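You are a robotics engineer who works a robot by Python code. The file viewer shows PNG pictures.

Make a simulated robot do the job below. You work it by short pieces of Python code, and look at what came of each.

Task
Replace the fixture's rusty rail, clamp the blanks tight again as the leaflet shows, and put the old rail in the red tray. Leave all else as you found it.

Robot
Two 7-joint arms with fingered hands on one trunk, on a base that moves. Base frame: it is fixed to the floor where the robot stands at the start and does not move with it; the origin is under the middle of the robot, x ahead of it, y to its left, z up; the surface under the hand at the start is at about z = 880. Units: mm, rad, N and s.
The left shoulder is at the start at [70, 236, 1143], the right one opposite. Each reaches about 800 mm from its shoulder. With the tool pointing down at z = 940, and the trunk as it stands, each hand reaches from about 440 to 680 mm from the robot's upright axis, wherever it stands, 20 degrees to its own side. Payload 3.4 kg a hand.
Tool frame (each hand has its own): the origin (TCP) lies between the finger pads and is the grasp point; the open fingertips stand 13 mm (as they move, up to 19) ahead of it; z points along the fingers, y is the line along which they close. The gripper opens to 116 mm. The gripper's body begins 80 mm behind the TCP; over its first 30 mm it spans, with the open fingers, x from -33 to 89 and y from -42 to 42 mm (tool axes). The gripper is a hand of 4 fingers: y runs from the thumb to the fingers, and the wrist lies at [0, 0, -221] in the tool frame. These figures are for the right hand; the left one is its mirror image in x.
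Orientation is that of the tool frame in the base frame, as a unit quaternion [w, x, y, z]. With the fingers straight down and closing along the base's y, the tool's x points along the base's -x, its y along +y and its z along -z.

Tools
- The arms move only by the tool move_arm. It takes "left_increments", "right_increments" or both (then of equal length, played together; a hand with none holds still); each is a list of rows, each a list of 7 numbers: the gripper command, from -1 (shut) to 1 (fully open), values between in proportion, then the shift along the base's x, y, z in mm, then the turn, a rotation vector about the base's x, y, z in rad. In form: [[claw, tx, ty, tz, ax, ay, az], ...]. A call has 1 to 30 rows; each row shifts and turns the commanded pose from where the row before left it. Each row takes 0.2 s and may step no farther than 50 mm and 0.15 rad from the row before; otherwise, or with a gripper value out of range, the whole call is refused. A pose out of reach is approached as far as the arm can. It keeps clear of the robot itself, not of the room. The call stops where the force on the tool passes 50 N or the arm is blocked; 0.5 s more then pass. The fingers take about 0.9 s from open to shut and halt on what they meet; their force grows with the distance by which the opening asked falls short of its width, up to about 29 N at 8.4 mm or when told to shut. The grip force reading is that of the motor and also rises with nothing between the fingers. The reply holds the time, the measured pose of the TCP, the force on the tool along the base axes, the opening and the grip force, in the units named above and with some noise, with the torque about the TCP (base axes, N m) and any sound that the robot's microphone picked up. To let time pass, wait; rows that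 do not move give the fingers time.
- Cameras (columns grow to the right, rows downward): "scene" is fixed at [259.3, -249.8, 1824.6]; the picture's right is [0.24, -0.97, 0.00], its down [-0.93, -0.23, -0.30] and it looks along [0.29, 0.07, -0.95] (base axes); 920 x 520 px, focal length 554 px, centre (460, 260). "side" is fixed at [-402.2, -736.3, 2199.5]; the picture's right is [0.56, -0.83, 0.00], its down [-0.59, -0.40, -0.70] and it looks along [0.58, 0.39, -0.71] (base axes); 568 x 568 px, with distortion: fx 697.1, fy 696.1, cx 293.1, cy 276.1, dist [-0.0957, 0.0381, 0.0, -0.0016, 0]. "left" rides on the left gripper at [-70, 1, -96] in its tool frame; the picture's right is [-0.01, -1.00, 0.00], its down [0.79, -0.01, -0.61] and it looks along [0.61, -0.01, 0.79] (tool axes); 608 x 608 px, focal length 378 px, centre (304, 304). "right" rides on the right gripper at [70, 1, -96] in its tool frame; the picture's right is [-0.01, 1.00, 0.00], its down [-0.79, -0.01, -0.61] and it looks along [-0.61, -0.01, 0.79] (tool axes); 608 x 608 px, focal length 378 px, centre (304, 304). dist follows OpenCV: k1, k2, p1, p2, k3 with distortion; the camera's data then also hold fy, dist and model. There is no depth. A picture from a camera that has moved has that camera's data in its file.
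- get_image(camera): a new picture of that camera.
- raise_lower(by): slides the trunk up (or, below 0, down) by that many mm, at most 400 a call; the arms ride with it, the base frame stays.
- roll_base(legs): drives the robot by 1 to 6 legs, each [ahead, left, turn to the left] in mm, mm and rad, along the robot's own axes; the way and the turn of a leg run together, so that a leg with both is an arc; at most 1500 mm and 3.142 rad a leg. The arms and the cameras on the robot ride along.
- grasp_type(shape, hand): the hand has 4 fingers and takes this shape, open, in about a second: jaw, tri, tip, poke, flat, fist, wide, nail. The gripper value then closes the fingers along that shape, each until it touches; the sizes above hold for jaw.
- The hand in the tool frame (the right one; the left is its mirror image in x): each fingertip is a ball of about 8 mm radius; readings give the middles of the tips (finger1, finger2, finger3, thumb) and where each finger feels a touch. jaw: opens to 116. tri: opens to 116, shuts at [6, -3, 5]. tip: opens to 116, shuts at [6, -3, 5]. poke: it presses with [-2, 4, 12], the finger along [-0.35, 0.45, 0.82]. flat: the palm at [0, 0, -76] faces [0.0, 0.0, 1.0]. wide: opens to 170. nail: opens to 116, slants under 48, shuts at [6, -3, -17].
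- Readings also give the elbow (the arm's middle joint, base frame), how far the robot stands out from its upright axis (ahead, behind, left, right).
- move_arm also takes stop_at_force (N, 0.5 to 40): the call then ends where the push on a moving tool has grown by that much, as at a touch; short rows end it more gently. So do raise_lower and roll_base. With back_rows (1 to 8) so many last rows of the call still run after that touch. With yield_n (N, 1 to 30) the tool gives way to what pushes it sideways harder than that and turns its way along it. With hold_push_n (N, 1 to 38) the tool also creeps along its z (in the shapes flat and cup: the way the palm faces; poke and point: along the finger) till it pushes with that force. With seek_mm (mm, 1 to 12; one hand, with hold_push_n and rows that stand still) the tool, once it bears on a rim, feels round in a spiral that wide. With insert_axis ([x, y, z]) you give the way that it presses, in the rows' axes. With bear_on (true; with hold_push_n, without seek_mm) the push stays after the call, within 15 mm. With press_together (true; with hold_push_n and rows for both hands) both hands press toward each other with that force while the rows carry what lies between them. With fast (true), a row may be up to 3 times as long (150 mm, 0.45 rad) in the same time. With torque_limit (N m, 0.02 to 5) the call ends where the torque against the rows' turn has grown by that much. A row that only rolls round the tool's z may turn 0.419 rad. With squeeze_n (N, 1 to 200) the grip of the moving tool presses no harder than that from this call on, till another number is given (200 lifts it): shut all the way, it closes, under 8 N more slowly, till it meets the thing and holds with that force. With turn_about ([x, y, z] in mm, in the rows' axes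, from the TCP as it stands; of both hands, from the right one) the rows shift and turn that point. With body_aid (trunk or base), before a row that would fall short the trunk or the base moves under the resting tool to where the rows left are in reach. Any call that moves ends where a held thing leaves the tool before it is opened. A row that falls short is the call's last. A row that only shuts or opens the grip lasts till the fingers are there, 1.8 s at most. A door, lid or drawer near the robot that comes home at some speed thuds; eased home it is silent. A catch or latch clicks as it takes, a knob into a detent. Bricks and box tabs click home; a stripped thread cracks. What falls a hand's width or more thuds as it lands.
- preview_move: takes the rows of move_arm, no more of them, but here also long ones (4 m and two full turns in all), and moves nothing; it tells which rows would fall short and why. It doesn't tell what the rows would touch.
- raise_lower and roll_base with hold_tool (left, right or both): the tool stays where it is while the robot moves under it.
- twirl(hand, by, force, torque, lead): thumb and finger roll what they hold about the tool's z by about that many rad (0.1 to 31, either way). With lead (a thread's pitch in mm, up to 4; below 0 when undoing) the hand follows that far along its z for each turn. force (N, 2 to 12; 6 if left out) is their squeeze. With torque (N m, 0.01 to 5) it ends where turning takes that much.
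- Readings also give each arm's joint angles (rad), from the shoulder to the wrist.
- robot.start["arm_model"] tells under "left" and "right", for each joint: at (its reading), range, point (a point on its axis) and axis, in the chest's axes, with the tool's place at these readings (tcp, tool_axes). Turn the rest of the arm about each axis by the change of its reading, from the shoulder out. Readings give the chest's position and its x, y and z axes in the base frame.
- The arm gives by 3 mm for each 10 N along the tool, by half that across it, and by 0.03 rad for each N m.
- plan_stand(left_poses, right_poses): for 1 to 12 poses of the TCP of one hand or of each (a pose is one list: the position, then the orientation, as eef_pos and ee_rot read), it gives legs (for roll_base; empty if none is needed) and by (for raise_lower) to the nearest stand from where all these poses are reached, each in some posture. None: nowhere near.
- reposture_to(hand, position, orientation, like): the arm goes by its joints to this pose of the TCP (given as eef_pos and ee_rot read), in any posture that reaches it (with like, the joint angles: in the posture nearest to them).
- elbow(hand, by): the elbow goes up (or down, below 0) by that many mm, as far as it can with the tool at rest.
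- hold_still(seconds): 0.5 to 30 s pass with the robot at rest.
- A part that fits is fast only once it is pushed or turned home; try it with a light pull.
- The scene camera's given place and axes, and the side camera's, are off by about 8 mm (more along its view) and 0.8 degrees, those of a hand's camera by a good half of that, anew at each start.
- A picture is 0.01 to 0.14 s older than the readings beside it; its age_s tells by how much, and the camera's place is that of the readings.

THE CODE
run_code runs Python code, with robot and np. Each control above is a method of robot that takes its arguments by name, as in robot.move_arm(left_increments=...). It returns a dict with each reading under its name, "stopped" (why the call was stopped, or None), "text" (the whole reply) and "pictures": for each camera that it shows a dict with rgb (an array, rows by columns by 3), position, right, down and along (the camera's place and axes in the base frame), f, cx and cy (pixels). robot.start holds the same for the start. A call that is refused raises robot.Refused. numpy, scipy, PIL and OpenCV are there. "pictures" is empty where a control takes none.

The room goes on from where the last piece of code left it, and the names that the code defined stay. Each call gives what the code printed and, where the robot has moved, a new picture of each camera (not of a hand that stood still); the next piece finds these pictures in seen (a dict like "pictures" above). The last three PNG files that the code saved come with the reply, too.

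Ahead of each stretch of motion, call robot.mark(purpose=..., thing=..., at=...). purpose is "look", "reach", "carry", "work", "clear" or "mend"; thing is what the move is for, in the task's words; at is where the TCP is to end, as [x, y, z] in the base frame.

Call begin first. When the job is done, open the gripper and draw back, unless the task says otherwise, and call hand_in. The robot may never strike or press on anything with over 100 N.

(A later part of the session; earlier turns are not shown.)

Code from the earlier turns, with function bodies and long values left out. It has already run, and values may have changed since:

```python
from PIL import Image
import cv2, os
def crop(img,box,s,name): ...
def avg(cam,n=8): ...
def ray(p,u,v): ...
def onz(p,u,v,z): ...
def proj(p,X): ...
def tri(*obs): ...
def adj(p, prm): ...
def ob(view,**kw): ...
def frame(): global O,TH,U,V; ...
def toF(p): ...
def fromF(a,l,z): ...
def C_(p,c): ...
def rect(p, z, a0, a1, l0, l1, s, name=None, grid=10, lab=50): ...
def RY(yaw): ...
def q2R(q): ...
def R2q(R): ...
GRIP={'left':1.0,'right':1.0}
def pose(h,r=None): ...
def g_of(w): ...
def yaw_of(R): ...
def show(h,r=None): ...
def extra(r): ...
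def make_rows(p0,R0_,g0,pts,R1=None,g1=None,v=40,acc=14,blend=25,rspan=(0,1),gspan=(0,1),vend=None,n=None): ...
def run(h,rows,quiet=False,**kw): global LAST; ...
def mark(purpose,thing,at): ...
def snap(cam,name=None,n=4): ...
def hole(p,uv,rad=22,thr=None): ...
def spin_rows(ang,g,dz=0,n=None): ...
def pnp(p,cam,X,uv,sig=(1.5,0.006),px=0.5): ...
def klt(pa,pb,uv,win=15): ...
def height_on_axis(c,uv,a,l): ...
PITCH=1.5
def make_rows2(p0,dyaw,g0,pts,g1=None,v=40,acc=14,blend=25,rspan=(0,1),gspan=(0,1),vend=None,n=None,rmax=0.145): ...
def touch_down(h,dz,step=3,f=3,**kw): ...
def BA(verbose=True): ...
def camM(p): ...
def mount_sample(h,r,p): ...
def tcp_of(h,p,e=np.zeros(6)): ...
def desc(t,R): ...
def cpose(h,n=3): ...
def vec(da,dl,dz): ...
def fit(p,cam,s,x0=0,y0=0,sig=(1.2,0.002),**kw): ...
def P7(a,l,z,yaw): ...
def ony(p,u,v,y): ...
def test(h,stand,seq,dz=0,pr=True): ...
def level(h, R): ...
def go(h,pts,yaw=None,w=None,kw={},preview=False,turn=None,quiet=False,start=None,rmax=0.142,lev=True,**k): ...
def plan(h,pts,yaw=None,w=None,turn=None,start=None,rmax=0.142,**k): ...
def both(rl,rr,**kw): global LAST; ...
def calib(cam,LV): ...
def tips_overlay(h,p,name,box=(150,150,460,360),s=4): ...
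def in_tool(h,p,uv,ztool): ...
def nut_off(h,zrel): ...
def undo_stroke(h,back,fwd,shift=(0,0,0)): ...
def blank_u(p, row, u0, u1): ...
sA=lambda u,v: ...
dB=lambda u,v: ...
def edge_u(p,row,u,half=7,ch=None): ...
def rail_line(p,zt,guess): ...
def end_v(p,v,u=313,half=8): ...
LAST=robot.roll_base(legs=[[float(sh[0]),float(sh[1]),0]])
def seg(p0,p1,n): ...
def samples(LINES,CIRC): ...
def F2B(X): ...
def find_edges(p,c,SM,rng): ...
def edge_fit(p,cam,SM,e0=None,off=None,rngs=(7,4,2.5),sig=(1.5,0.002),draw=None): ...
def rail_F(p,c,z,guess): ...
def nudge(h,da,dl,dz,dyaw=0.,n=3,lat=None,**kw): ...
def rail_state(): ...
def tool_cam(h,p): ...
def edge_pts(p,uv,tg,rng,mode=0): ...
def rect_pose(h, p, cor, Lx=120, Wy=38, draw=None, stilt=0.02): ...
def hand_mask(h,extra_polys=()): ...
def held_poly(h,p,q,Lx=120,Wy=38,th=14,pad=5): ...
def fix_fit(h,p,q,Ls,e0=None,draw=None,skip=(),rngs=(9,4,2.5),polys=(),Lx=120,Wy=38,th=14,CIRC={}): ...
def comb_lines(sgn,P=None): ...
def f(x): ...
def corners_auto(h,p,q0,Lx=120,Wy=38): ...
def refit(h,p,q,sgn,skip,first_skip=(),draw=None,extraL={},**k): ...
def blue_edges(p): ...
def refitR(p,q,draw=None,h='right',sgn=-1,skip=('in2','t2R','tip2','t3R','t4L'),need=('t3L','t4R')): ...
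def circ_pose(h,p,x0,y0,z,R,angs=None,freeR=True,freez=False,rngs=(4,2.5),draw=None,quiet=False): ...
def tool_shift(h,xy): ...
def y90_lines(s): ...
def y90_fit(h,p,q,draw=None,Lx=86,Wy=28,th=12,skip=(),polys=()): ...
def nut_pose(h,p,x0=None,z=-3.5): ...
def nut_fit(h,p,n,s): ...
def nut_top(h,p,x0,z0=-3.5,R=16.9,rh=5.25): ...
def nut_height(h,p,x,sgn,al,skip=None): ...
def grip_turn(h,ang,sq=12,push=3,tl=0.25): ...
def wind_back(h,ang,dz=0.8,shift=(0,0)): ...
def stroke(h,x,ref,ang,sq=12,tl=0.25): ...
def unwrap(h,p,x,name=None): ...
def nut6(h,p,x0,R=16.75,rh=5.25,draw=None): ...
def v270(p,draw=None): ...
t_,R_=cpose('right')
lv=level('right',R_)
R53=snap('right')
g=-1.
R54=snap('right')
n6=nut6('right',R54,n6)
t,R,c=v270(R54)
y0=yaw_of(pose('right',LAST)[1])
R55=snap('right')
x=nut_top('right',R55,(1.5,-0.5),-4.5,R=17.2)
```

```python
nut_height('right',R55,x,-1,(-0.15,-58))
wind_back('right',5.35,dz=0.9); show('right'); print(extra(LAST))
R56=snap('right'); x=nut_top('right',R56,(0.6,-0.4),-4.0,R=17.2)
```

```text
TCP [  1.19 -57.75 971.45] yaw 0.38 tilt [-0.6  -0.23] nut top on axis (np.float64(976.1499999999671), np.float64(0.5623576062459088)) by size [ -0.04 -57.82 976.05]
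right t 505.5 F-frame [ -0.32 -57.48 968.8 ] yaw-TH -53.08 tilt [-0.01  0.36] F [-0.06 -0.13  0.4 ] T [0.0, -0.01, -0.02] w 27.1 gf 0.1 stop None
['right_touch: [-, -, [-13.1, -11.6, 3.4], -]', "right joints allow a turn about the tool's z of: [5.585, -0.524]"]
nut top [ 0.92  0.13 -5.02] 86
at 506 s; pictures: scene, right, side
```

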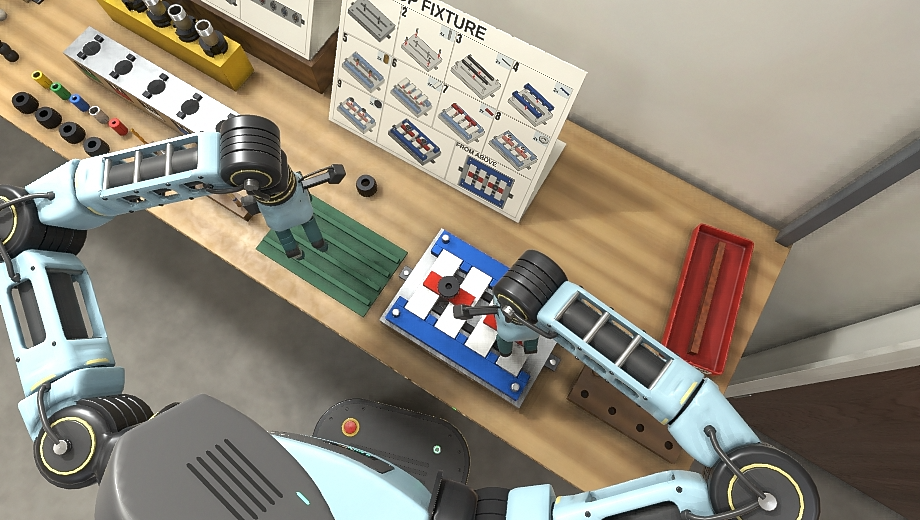

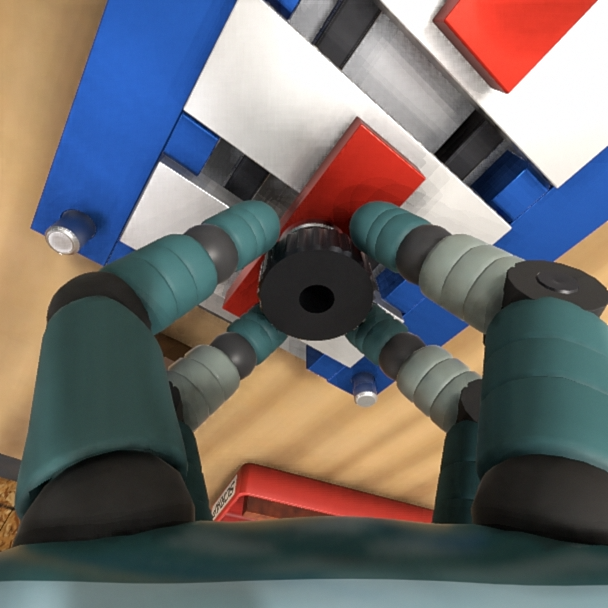

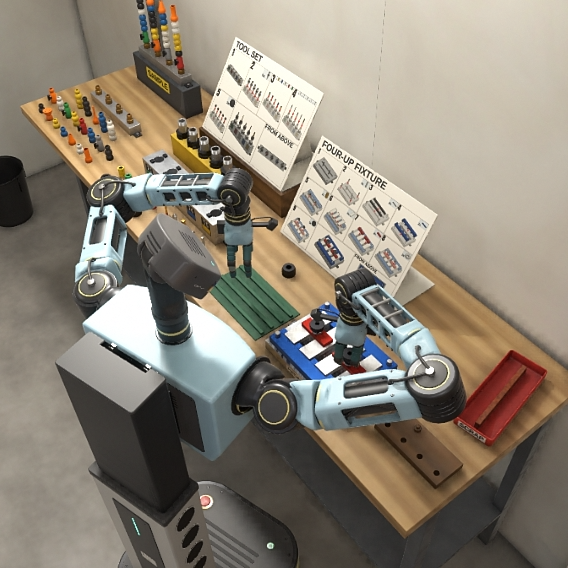

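```python
def wind_back(h,ang,dz=0.8,w=34):
    rows=[[g_of(w),0,0,0,0,0,0]]+spin_rows(ang,g_of(w),dz=dz)
    return run(h,rows,quiet=True)
y0=yaw_of(pose('right',LAST)[1])
run('right',[[-1,0,0,0,0,0,0]],squeeze_n=12,quiet=True)
run('right',spin_rows(-5.35,-1),hold_push_n=2.5,torque_limit=0.25); print('turned',(y0-yaw_of(pose('right',LAST)[1]))%(2*np.pi))
R57=snap('right'); x=nut_top('right',R57,(1.0,-0.2),-4.8,R=17.2); nut_height('right',R57,x,-1,(-0.15,-58))
```

```text
right t 510.1 F-frame [  0.85 -56.57 965.9 ] yaw-TH 0.26 tilt [-0.26  0.19] F [-1.2 -0.5  1.1] T [0.03, -0.02, 0.04] w 14.9 gf 8.5 stop None
    ['right_touch: [[14.2, 10.2, 4.3], [-14.0, 11.8, 4.4], [-13.6, -9.3, 4.2], [13.6, -10.6, 3.7]]', "right joints allow a turn about the tool's z of: [0.175, -5.934]"]
turned 5.3521698707421175
nut top [ 1.23  0.08 -6.99] 82
TCP [  0.76 -57.85 968.23] yaw 0.51 tilt [-0.46 -0.06] nut top on axis (np.float64(974.8499999999683), np.float64(0.7633084056785924)) by size [ -0.42 -57.78 975.23]
at 510 s; pictures: scene, right, side
```

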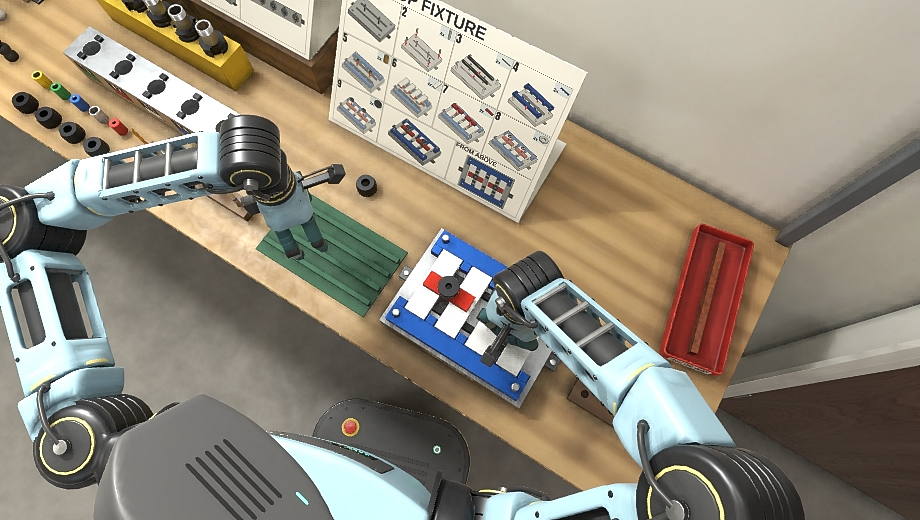

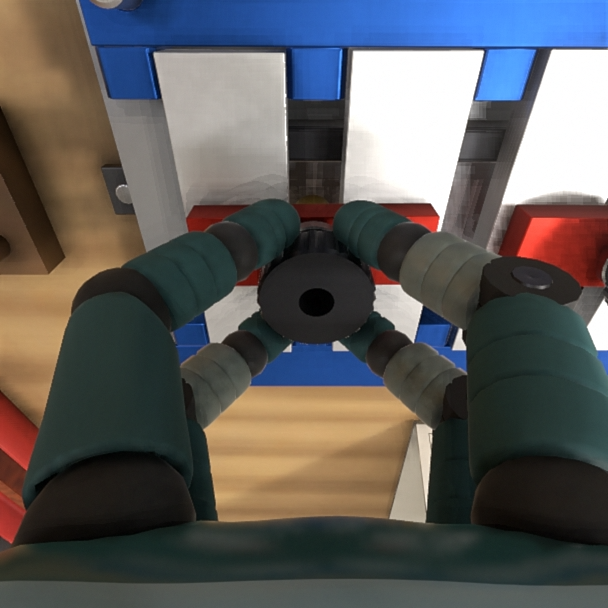

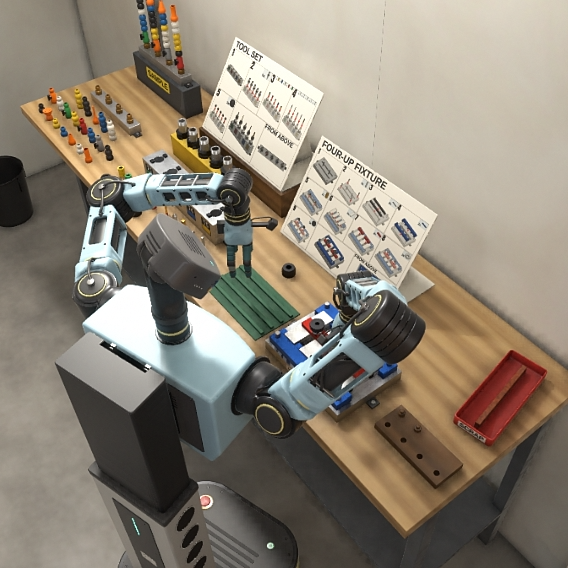

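```python
wind_back('right',5.65,dz=2.2); show('right'); print(extra(LAST))
R58=snap('right'); x=nut_top('right',R58,(0.8,-0.2),-4.8,R=17.2)
stroke('right',x,(0.8,-0.3),5.4)
R59=snap('right'); x=nut_top('right',R59,(1.0,-0.2),-4.8,R=17.2); nut_height('right',R59,x,-1,(-0.15,-58))
```

```text
right t 514.4 F-frame [  1.13 -58.69 969.3 ] yaw-TH -35.90 tilt [-0.06  0.36] F [-0.03 -0.54  0.3 ] T [0.02, 0.03, -0.01] w 33.6 gf 0.1 stop None
["right joints allow a turn about the tool's z of: [5.934, -0.349]"]
nut top [ 1.31  0.38 -3.92] 83
right t 519.5 F-frame [  0.92 -55.81 965.7 ] yaw-TH 14.65 tilt [-0.76  0.14] F [-3.07 -0.27  0.1 ] T [0.01, 0.01, 0.01] w 13.4 gf 12.1 stop None
    ['right_touch: [[14.4, 10.5, 3.6], [-13.6, 9.4, 4.6], [-13.9, -11.5, 2.2], [14.7, -10.2, 4.5]]', "right joints allow a turn about the tool's z of: [0.524, -5.76]"]
turned 5.400066943036678
nut top [ 1.12 -0.1  -6.49] 87
TCP [  0.51 -58.37 967.34] yaw 14.96 tilt [-0.89  0.34] nut top on axis (np.float64(973.0999999999699), np.float64(2.1975657537738913)) by size [ -0.44 -58.79 973.84]
at 520 s; pictures: scene, right, side
```

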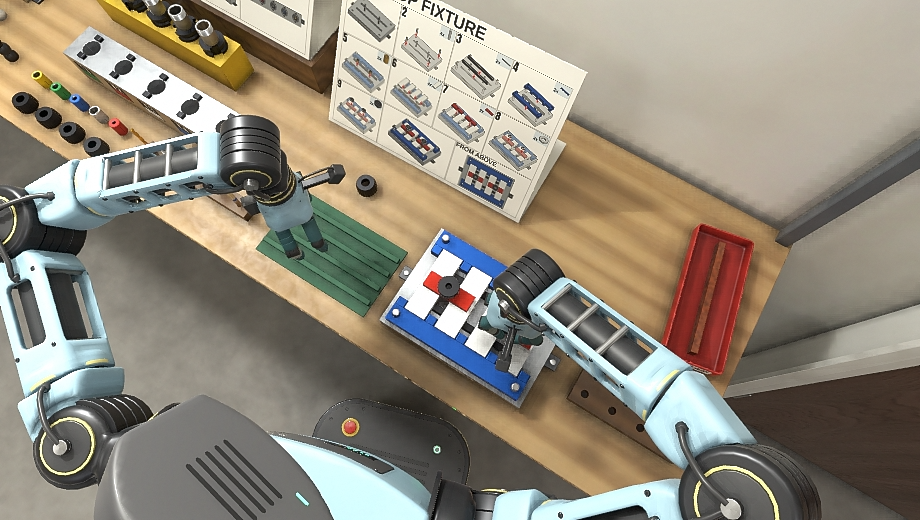

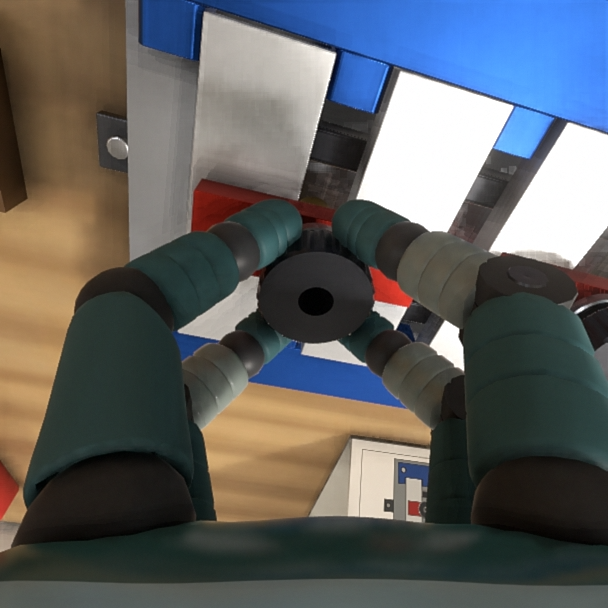

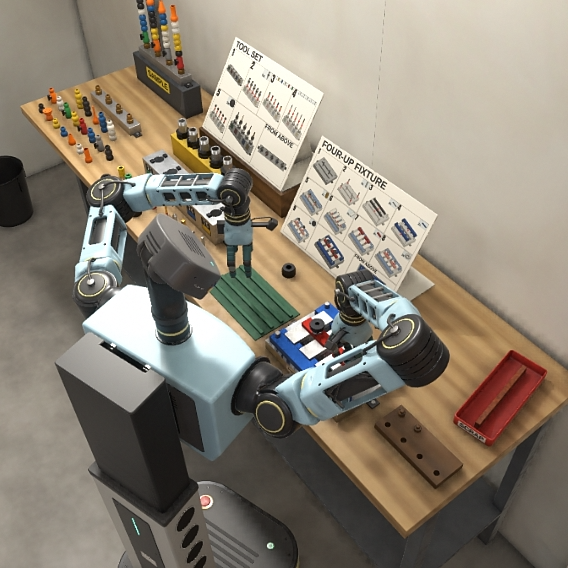

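```python
wind_back('right',5.4,dz=0.3); show('right'); print(extra(LAST))
R60=snap('right'); x=nut_top('right',R60,(0.8,-0.2),-5.2,R=17.2)
stroke('right',x,(1.0,-0.1),5.4)
R61=snap('right'); x=nut_top('right',R61,(1.0,-0.2),-5.5,R=17.2); nut_height('right',R61,x,-1,(-0.15,-58))
```

```text
right t 523.8 F-frame [  1.23 -56.12 965.5 ] yaw-TH -36.16 tilt [-0.32  0.17] F [ 0.66  0.22 -0.5 ] T [0.07, 0.02, -0.02] w 36.5 gf 0.0 stop None
["right joints allow a turn about the tool's z of: [5.934, -0.349]"]
nut top [ 0.49  0.13 -5.77] 84
right t 529.2 F-frame [  0.98 -56.31 965.5 ] yaw-TH 14.30 tilt [-0.72  0.03] F [-3.59  2.61  0.  ] T [0.02, -0.01, 0.03] w 16.3 gf 11.8 stop None
    ['right_touch: [[13.7, 10.3, 2.8], [-13.6, 10.1, 2.8], [-14.3, -9.9, 2.4], [14.7, -10.6, 3.2]]', "right joints allow a turn about the tool's z of: [0.524, -5.76]"]
turned 5.4025001972715945
nut top [ 1.4  -0.37 -5.36] 86
TCP [  0.98 -57.92 966.98] yaw 14.67 tilt [-0.83  0.1 ] nut top on axis (np.float64(971.9999999999709), np.float64(1.9538307874570513)) by size [ -0.2  -58.64 972.35]
at 529 s; pictures: scene, side
```

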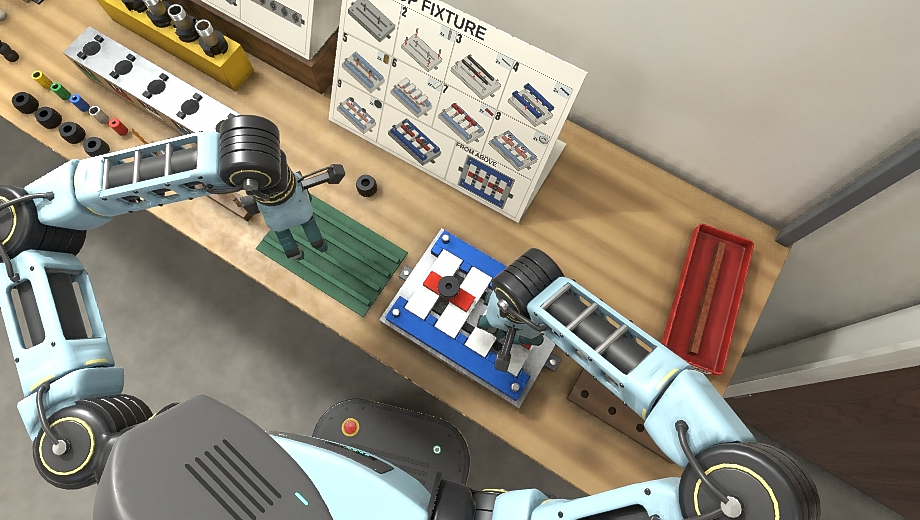

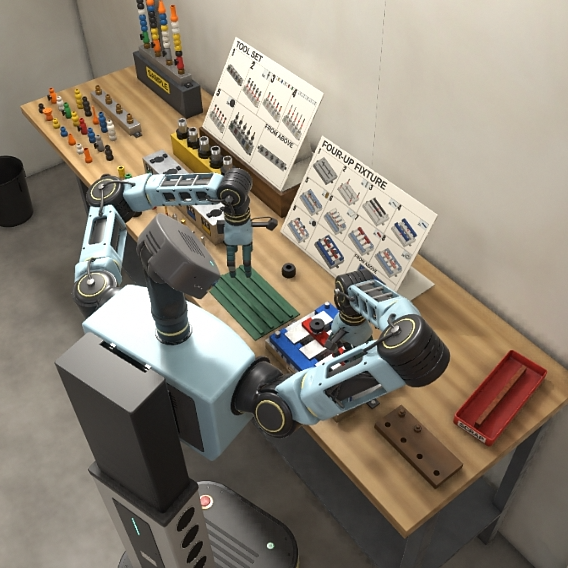

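```python
wind_back('right',5.5,dz=0.0); show('right'); print(extra(LAST))
R62=snap('right'); x=nut_top('right',R62,(0.8,-0.2),-5.2,R=17.2)
p_,R_=pose('right',LAST); s=R_.apply([x[0]-0.9,x[1]+0.1,0])
rows=([[GRIP['right']]+[float(v) for v in s]+[0,0,0]] if np.linalg.norm(s)>0.5 else [])+[[-1,0,0,0,0,0,0]]
run('right',rows,squeeze_n=16,quiet=True); show('right')
y0=yaw_of(pose('right',LAST)[1]); k=PITCH/(2*np.pi)
angs=[0.4]*10+[0.25,0.15]+[0.07]*18
run('right',[[-1,0,0,-k*a,0,0,-a] for a in angs],torque_limit=0.28); print('turned',(y0-yaw_of(pose('right',LAST)[1]))%(2*np.pi))
R63=snap('right'); x=nut_top('right',R63,(1.0,-0.2),-5.5,R=17.2); nut_height('right',R63,x,-1,(-0.15,-58))
```

```text
right t 534.3 F-frame [  1.36 -55.87 966.3 ] yaw-TH -30.31 tilt [0.04 0.34] F [-0.31  0.63  0.6 ] T [-0.02, 0.0, 0.0] w 34.0 gf 0.1 stop None
["right joints allow a turn about the tool's z of: [5.934, -0.175]"]
nut top [ 0.8  -0.51 -3.87] 87
right t 535.8 F-frame [  1.55 -55.81 966.  ] yaw-TH -30.31 tilt [-0.09  0.24] F [-0.03  0.09 -0.4 ] T [-0.02, 0.0, -0.02] w 15.3 gf 11.6 stop None
right t 545.0 F-frame [ -0.42 -57.83 964.1 ] yaw-TH 13.96 tilt [-0.3  -0.21] F [-1.96  0.2  -0.2 ] T [-0.05, -0.01, 0.14] w 13.8 gf 16.2 stop stopped in row 29 (right hand): the torque grew by the amount asked; the commanded pose is now the measured one
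    ['right_touch: [[14.8, 9.1, 3.3], [-15.3, 7.8, 4.4], [-14.6, -9.7, 4.0], [14.8, -10.8, 2.9]]', "right joints allow a turn about the tool's z of: [0.524, -5.76]", 'stopped in row 29 (right hand): the torque grew by the amount asked; the commanded pose is now the measured one']
turned 5.5104122712699946
nut top [ 1.35 -0.53 -5.11] 86
TCP [  0.69 -57.72 966.11] yaw 14.17 tilt [-0.59 -0.04] nut top on axis (np.float64(970.5999999999722), np.float64(1.4756353574884151)) by size [ -0.43 -58.55 971.23]
at 545 s; pictures: scene, side
```

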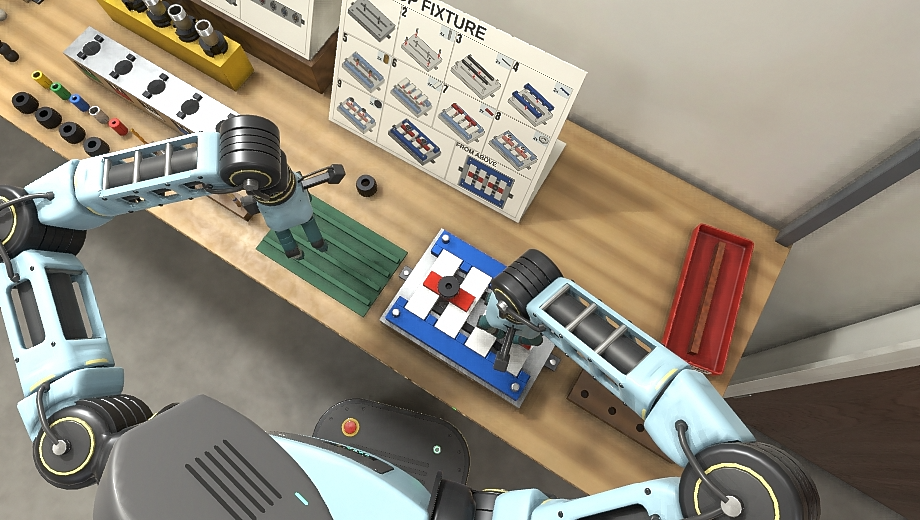

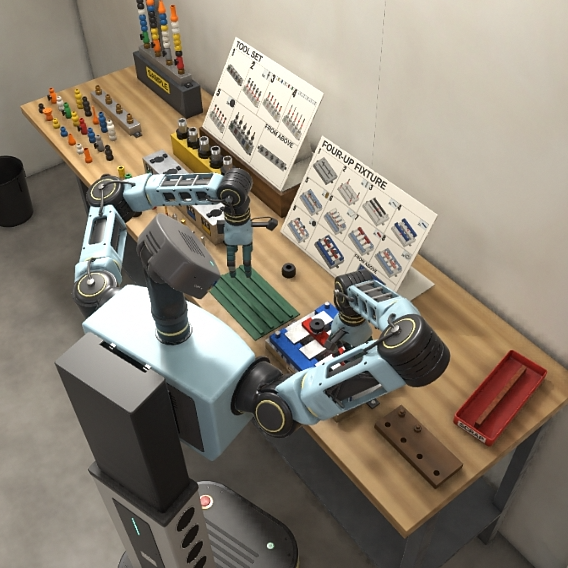

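```python
y0=yaw_of(pose('right',LAST)[1])
run('right',[[-1,0,0,-0.005,0,0,-0.035]]*10,torque_limit=0.22,squeeze_n=22)
print('turned',(y0-yaw_of(pose('right',LAST)[1]))%(2*np.pi))
R64=snap('right'); x=nut_top('right',R64,(1.0,-0.2),-5.5,R=17.2); nut_height('right',R64,x,-1,(-0.15,-58)); Image.fromarray(R64['rgb']).save('a.png')
```

```text
right t 549.4 F-frame [ -0.23 -57.76 963.8 ] yaw-TH -1.13 tilt [-0.31 -0.28] F [-0.16 -0.16 -0.2 ] T [-0.06, -0.04, 0.24] w 14.3 gf 22.1 stop stopped in row 9 (right hand): the torque grew by the amount asked; the commanded pose is now the measured one
    ['right_touch: [[14.6, 8.1, 3.3], [-15.0, 7.7, 4.4], [-15.0, -9.8, 3.7], [16.7, -9.1, 3.6]]', "right joints allow a turn about the tool's z of: [0.175, -5.934]", 'stopped in row 9 (right hand): the torque grew by the amount asked; the commanded pose is now the measured one']
turned 0.26348278191853847
nut top [ 1.11 -0.67 -5.13] 85
TCP [  0.8  -57.16 965.73] yaw -0.90 tilt [-0.45 -0.45] nut top on axis (np.float64(970.6499999999721), np.float64(0.751084789262443)) by size [ -0.28 -57.77 970.88]
at 549 s; pictures: scene, right, side, a.png
```

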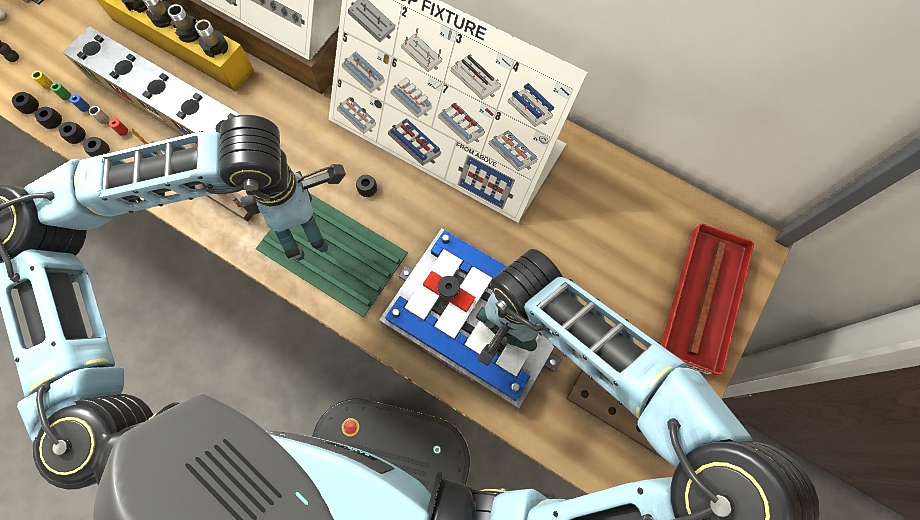

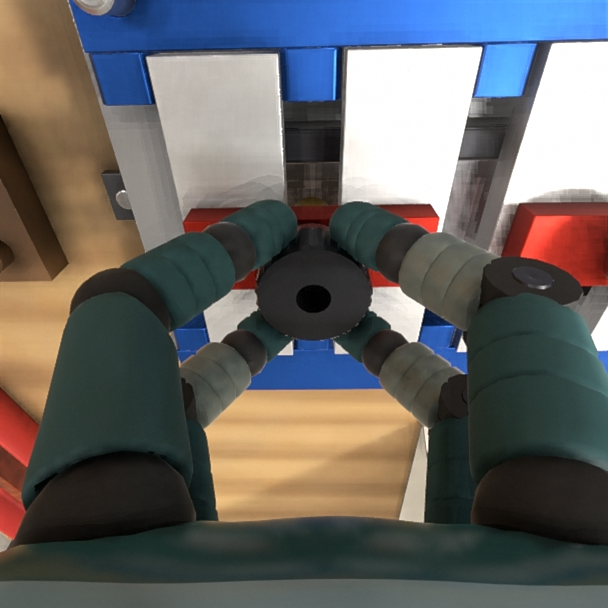

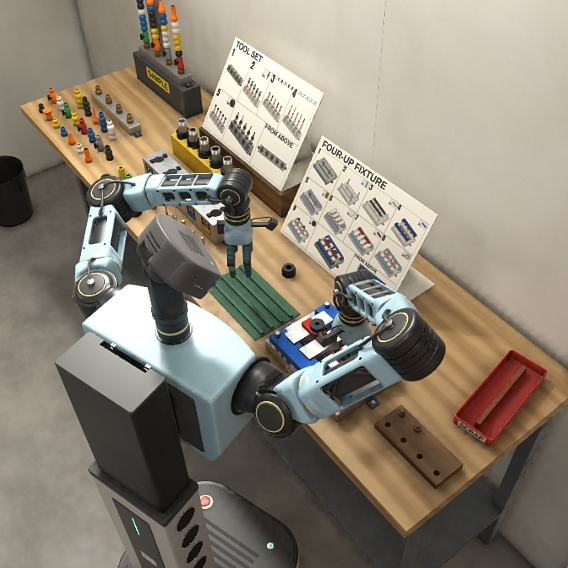

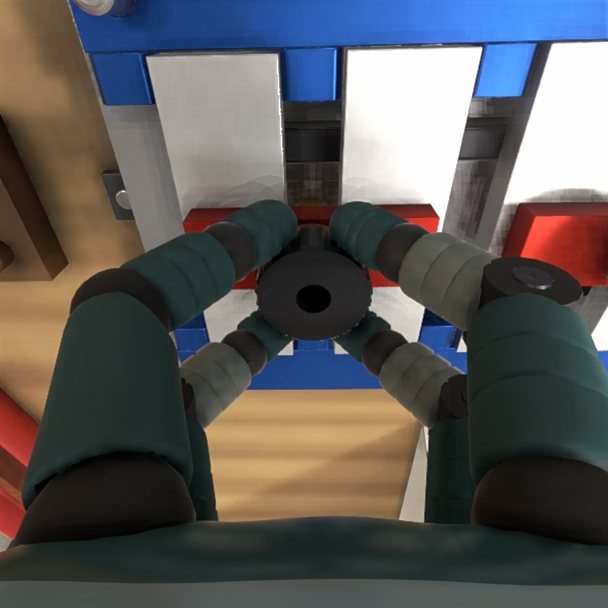

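```python
mark('clear','nut',(-30,-290,1030))
run('right',[[g_of(42),0,0,0.3,0,0,0]],quiet=True,squeeze_n=200); print(LAST.get('right_touch'))
t0,R0_=cpose('right'); f0=toF(t0)
go('right',[(f0[0],f0[1],1020),(-30,-290,1030)],w=70,blend=30,gspan=(0.15,0.8),vend=10,start=(t0,R0_))
S=snap('scene',n=6); S0=robot.start['pictures']['scene']
crop(S['rgb'],(370,210,600,420),5,'a.png'); crop(S0['rgb'],(370,210,600,420),5,'b.png')
Image.fromarray(np.vstack([S0['rgb'],S['rgb']])).resize((1380,1560),Image.BICUBIC).save('c.png')
```

```text
None
right t 554.1 F-frame [ -29.25 -291.85 1030.  ] yaw-TH -1.13 tilt [-0.23 -0.03] F [ 0.47 -0.16  1.2 ] T [0.03, 0.0, 0.03] w 68.1 gf 0.0 stop None
    ["right joints allow a turn about the tool's z of: [1.047, -5.236]"]
   by camera: [ -27.34 -291.6  1030.35] yaw -1.03 tilt [-0.12  0.05]
at 554 s; pictures: scene, right, side, a.png, b.png, c.png
```

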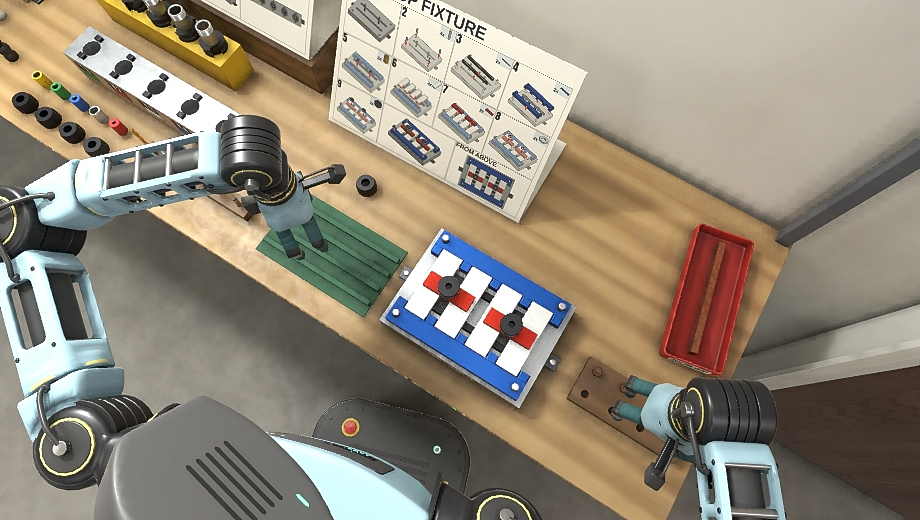

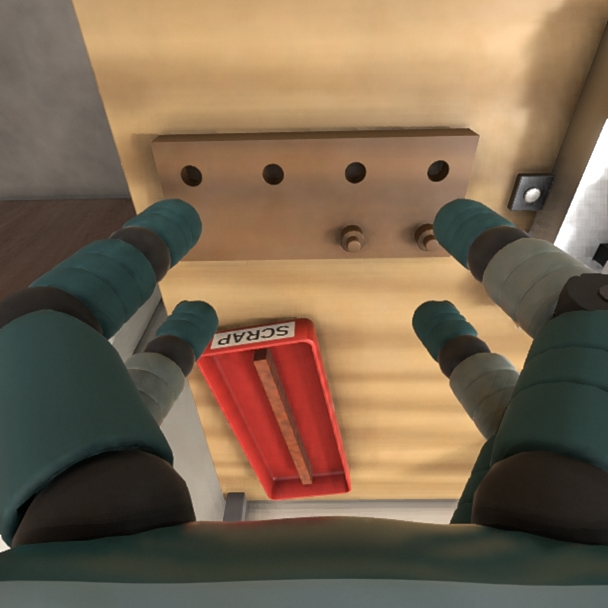

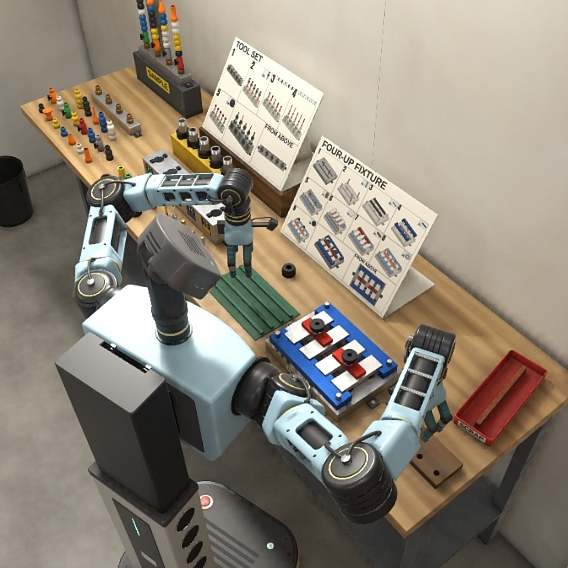

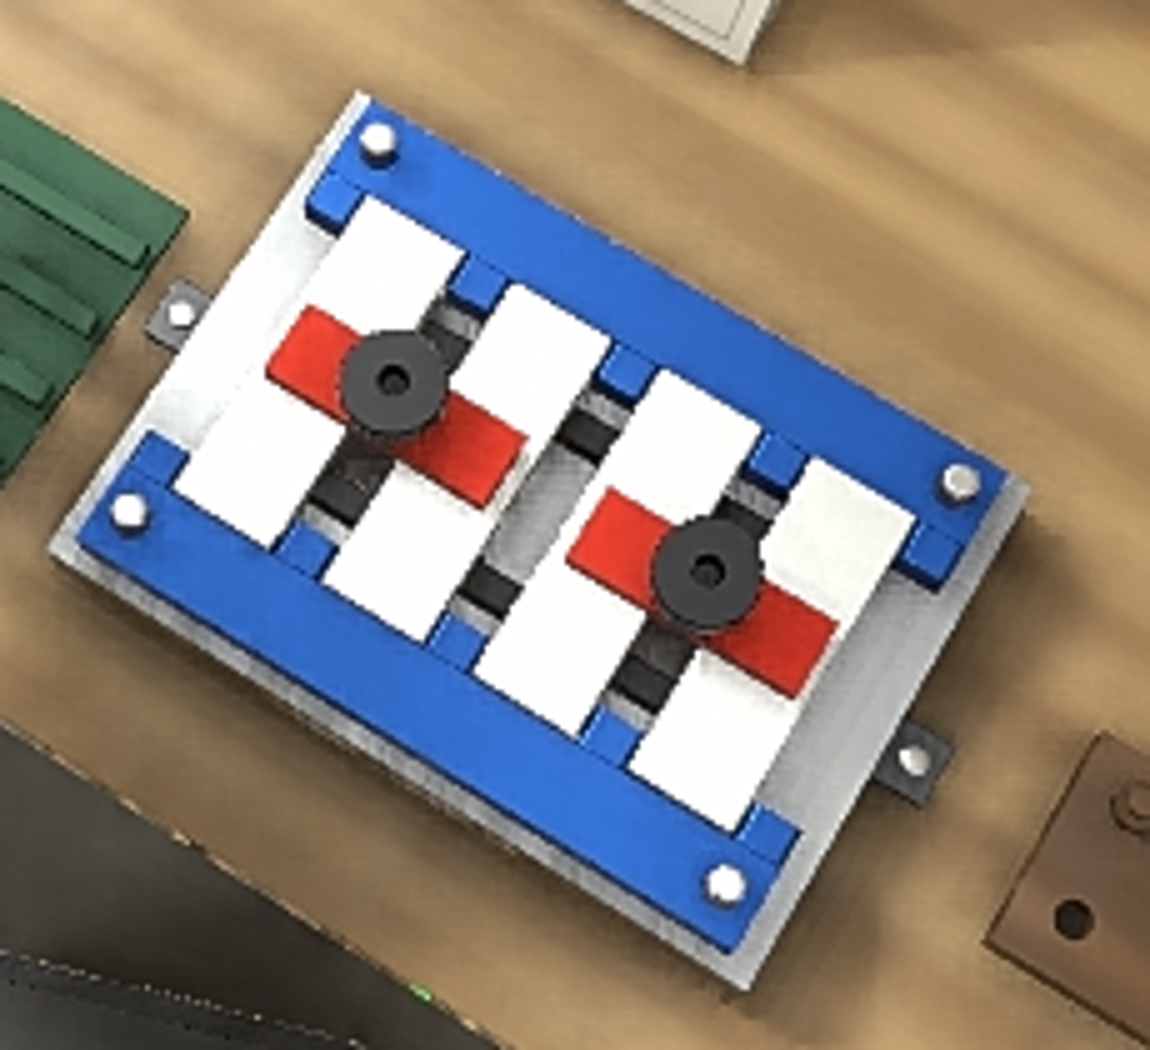

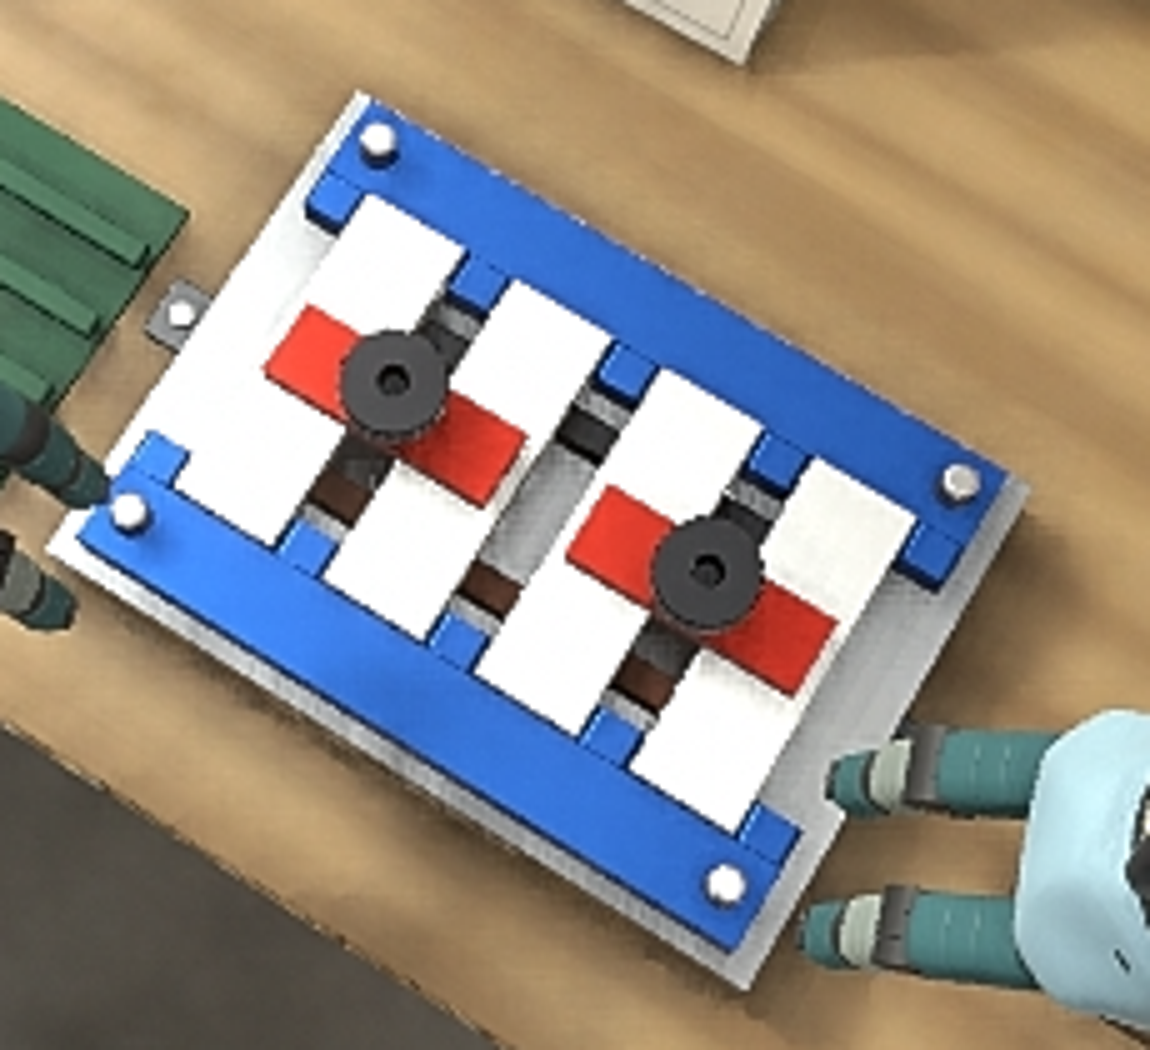

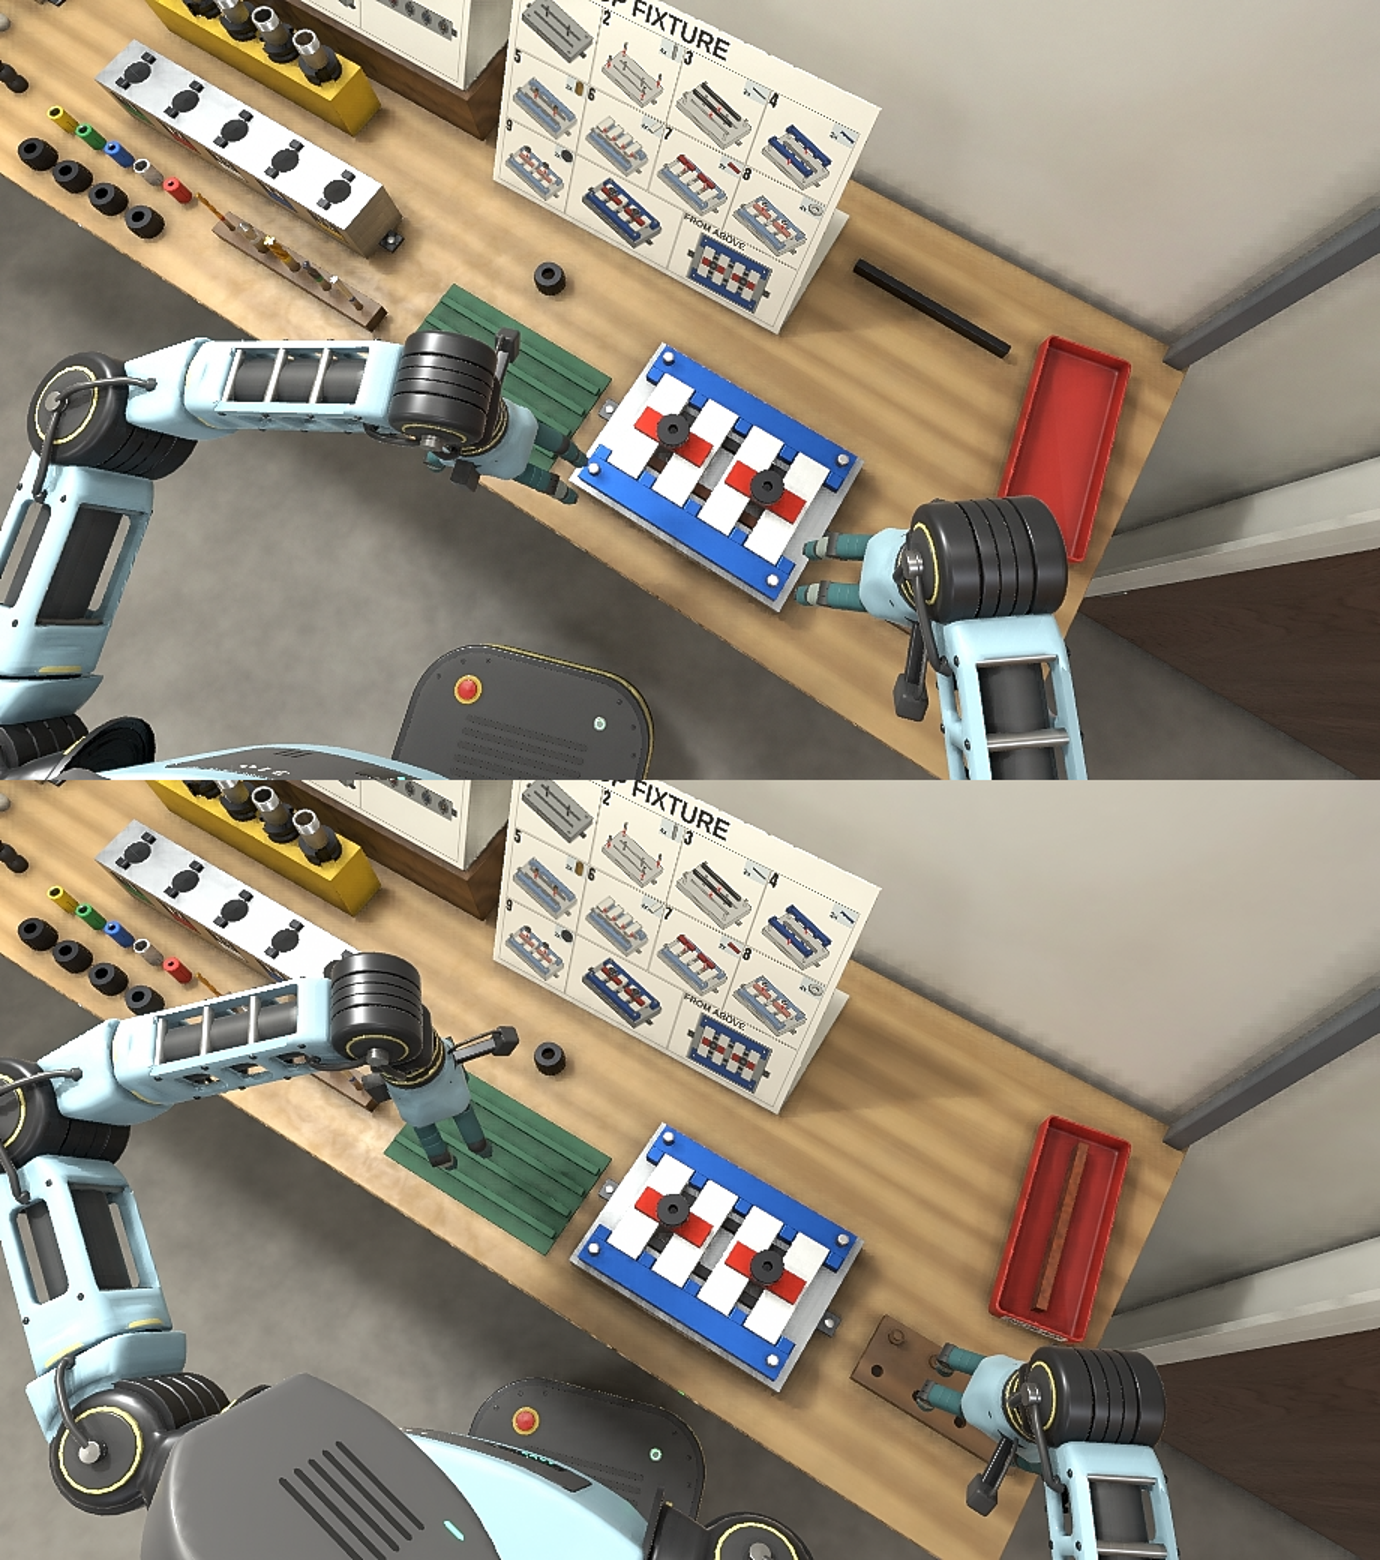

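```python
Sd=snap('side',n=8); D0=robot.start['pictures']['side']
Image.fromarray(np.hstack([D0['rgb'],Sd['rgb']])).resize((1704,852),Image.BICUBIC).save('a.png')
Image.fromarray(np.hstack([D0['rgb'][295:425,260:400],Sd['rgb'][295:425,260:400]])).resize((1680,780),Image.BICUBIC).save('b.png')
def shift(A,B,c,r):
    a=A[c[1]-r:c[1]+r,c[0]-r:c[0]+r].astype(np.float32).mean(2); b=B[c[1]-r:c[1]+r,c[0]-r:c[0]+r].astype(np.float32).mean(2)
    w=np.eye(2,3,dtype=np.float32); cc,w=cv2.findTransformECC(a,b,w,cv2.MOTION_TRANSLATION,(3,200,1e-6),None,1); return round(cc,3),w[:,2].round(2)
for nm,c in(('nut1',(317,324)),('nut2',(350,356))): print(nm,'side',shift(D0['rgb'],Sd['rgb'],c,7))
for nm,c in(('nut1',(449,286)),('nut2',(511,324)),('collet',(367,185)),('tray',(728,232)),('leaflet',(490,180))): print(nm,'scene',shift(S0['rgb'],S['rgb'],c,9))
```

```text
nut1 side (0.996, array([0.02, 0.03], dtype=float32))
Traceback (most recent call last):
  File "code175", line 7, in <module>
    for nm,c in(('nut1',(317,324)),('nut2',(350,356))): print(nm,'side',shift(D0['rgb'],Sd['rgb'],c,7))
                                                                        ~~~~~^^^^^^^^^^^^^^^^^^^^^^^^^
  File "code175", line 6, in shift
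    w=np.eye(2,3,dtype=np.float32); cc,w=cv2.findTransformECC(a,b,w,cv2.MOTION_TRANSLATION,(3,200,1e-6),None,1); return round(cc,3),w[:,2].round(2)
                                         ~~~~~~~~~~~~~~~~~~~~^^^^^^^^^^^^^^^^^^^^^^^^^^^^^^^^^^^^^^^^^^^^^^^^^^
cv2.error: OpenCV(4.12.0) /io/opencv/modules/video/src/ecc.cpp:589: error: (-7:Iterations do not converge) The algorithm stopped before its convergence. The correlation is going to be minimized. Images may be uncorrelated or non-overlapped in function 'findTransformECC'
at 554 s; pictures: a.png, b.png
```

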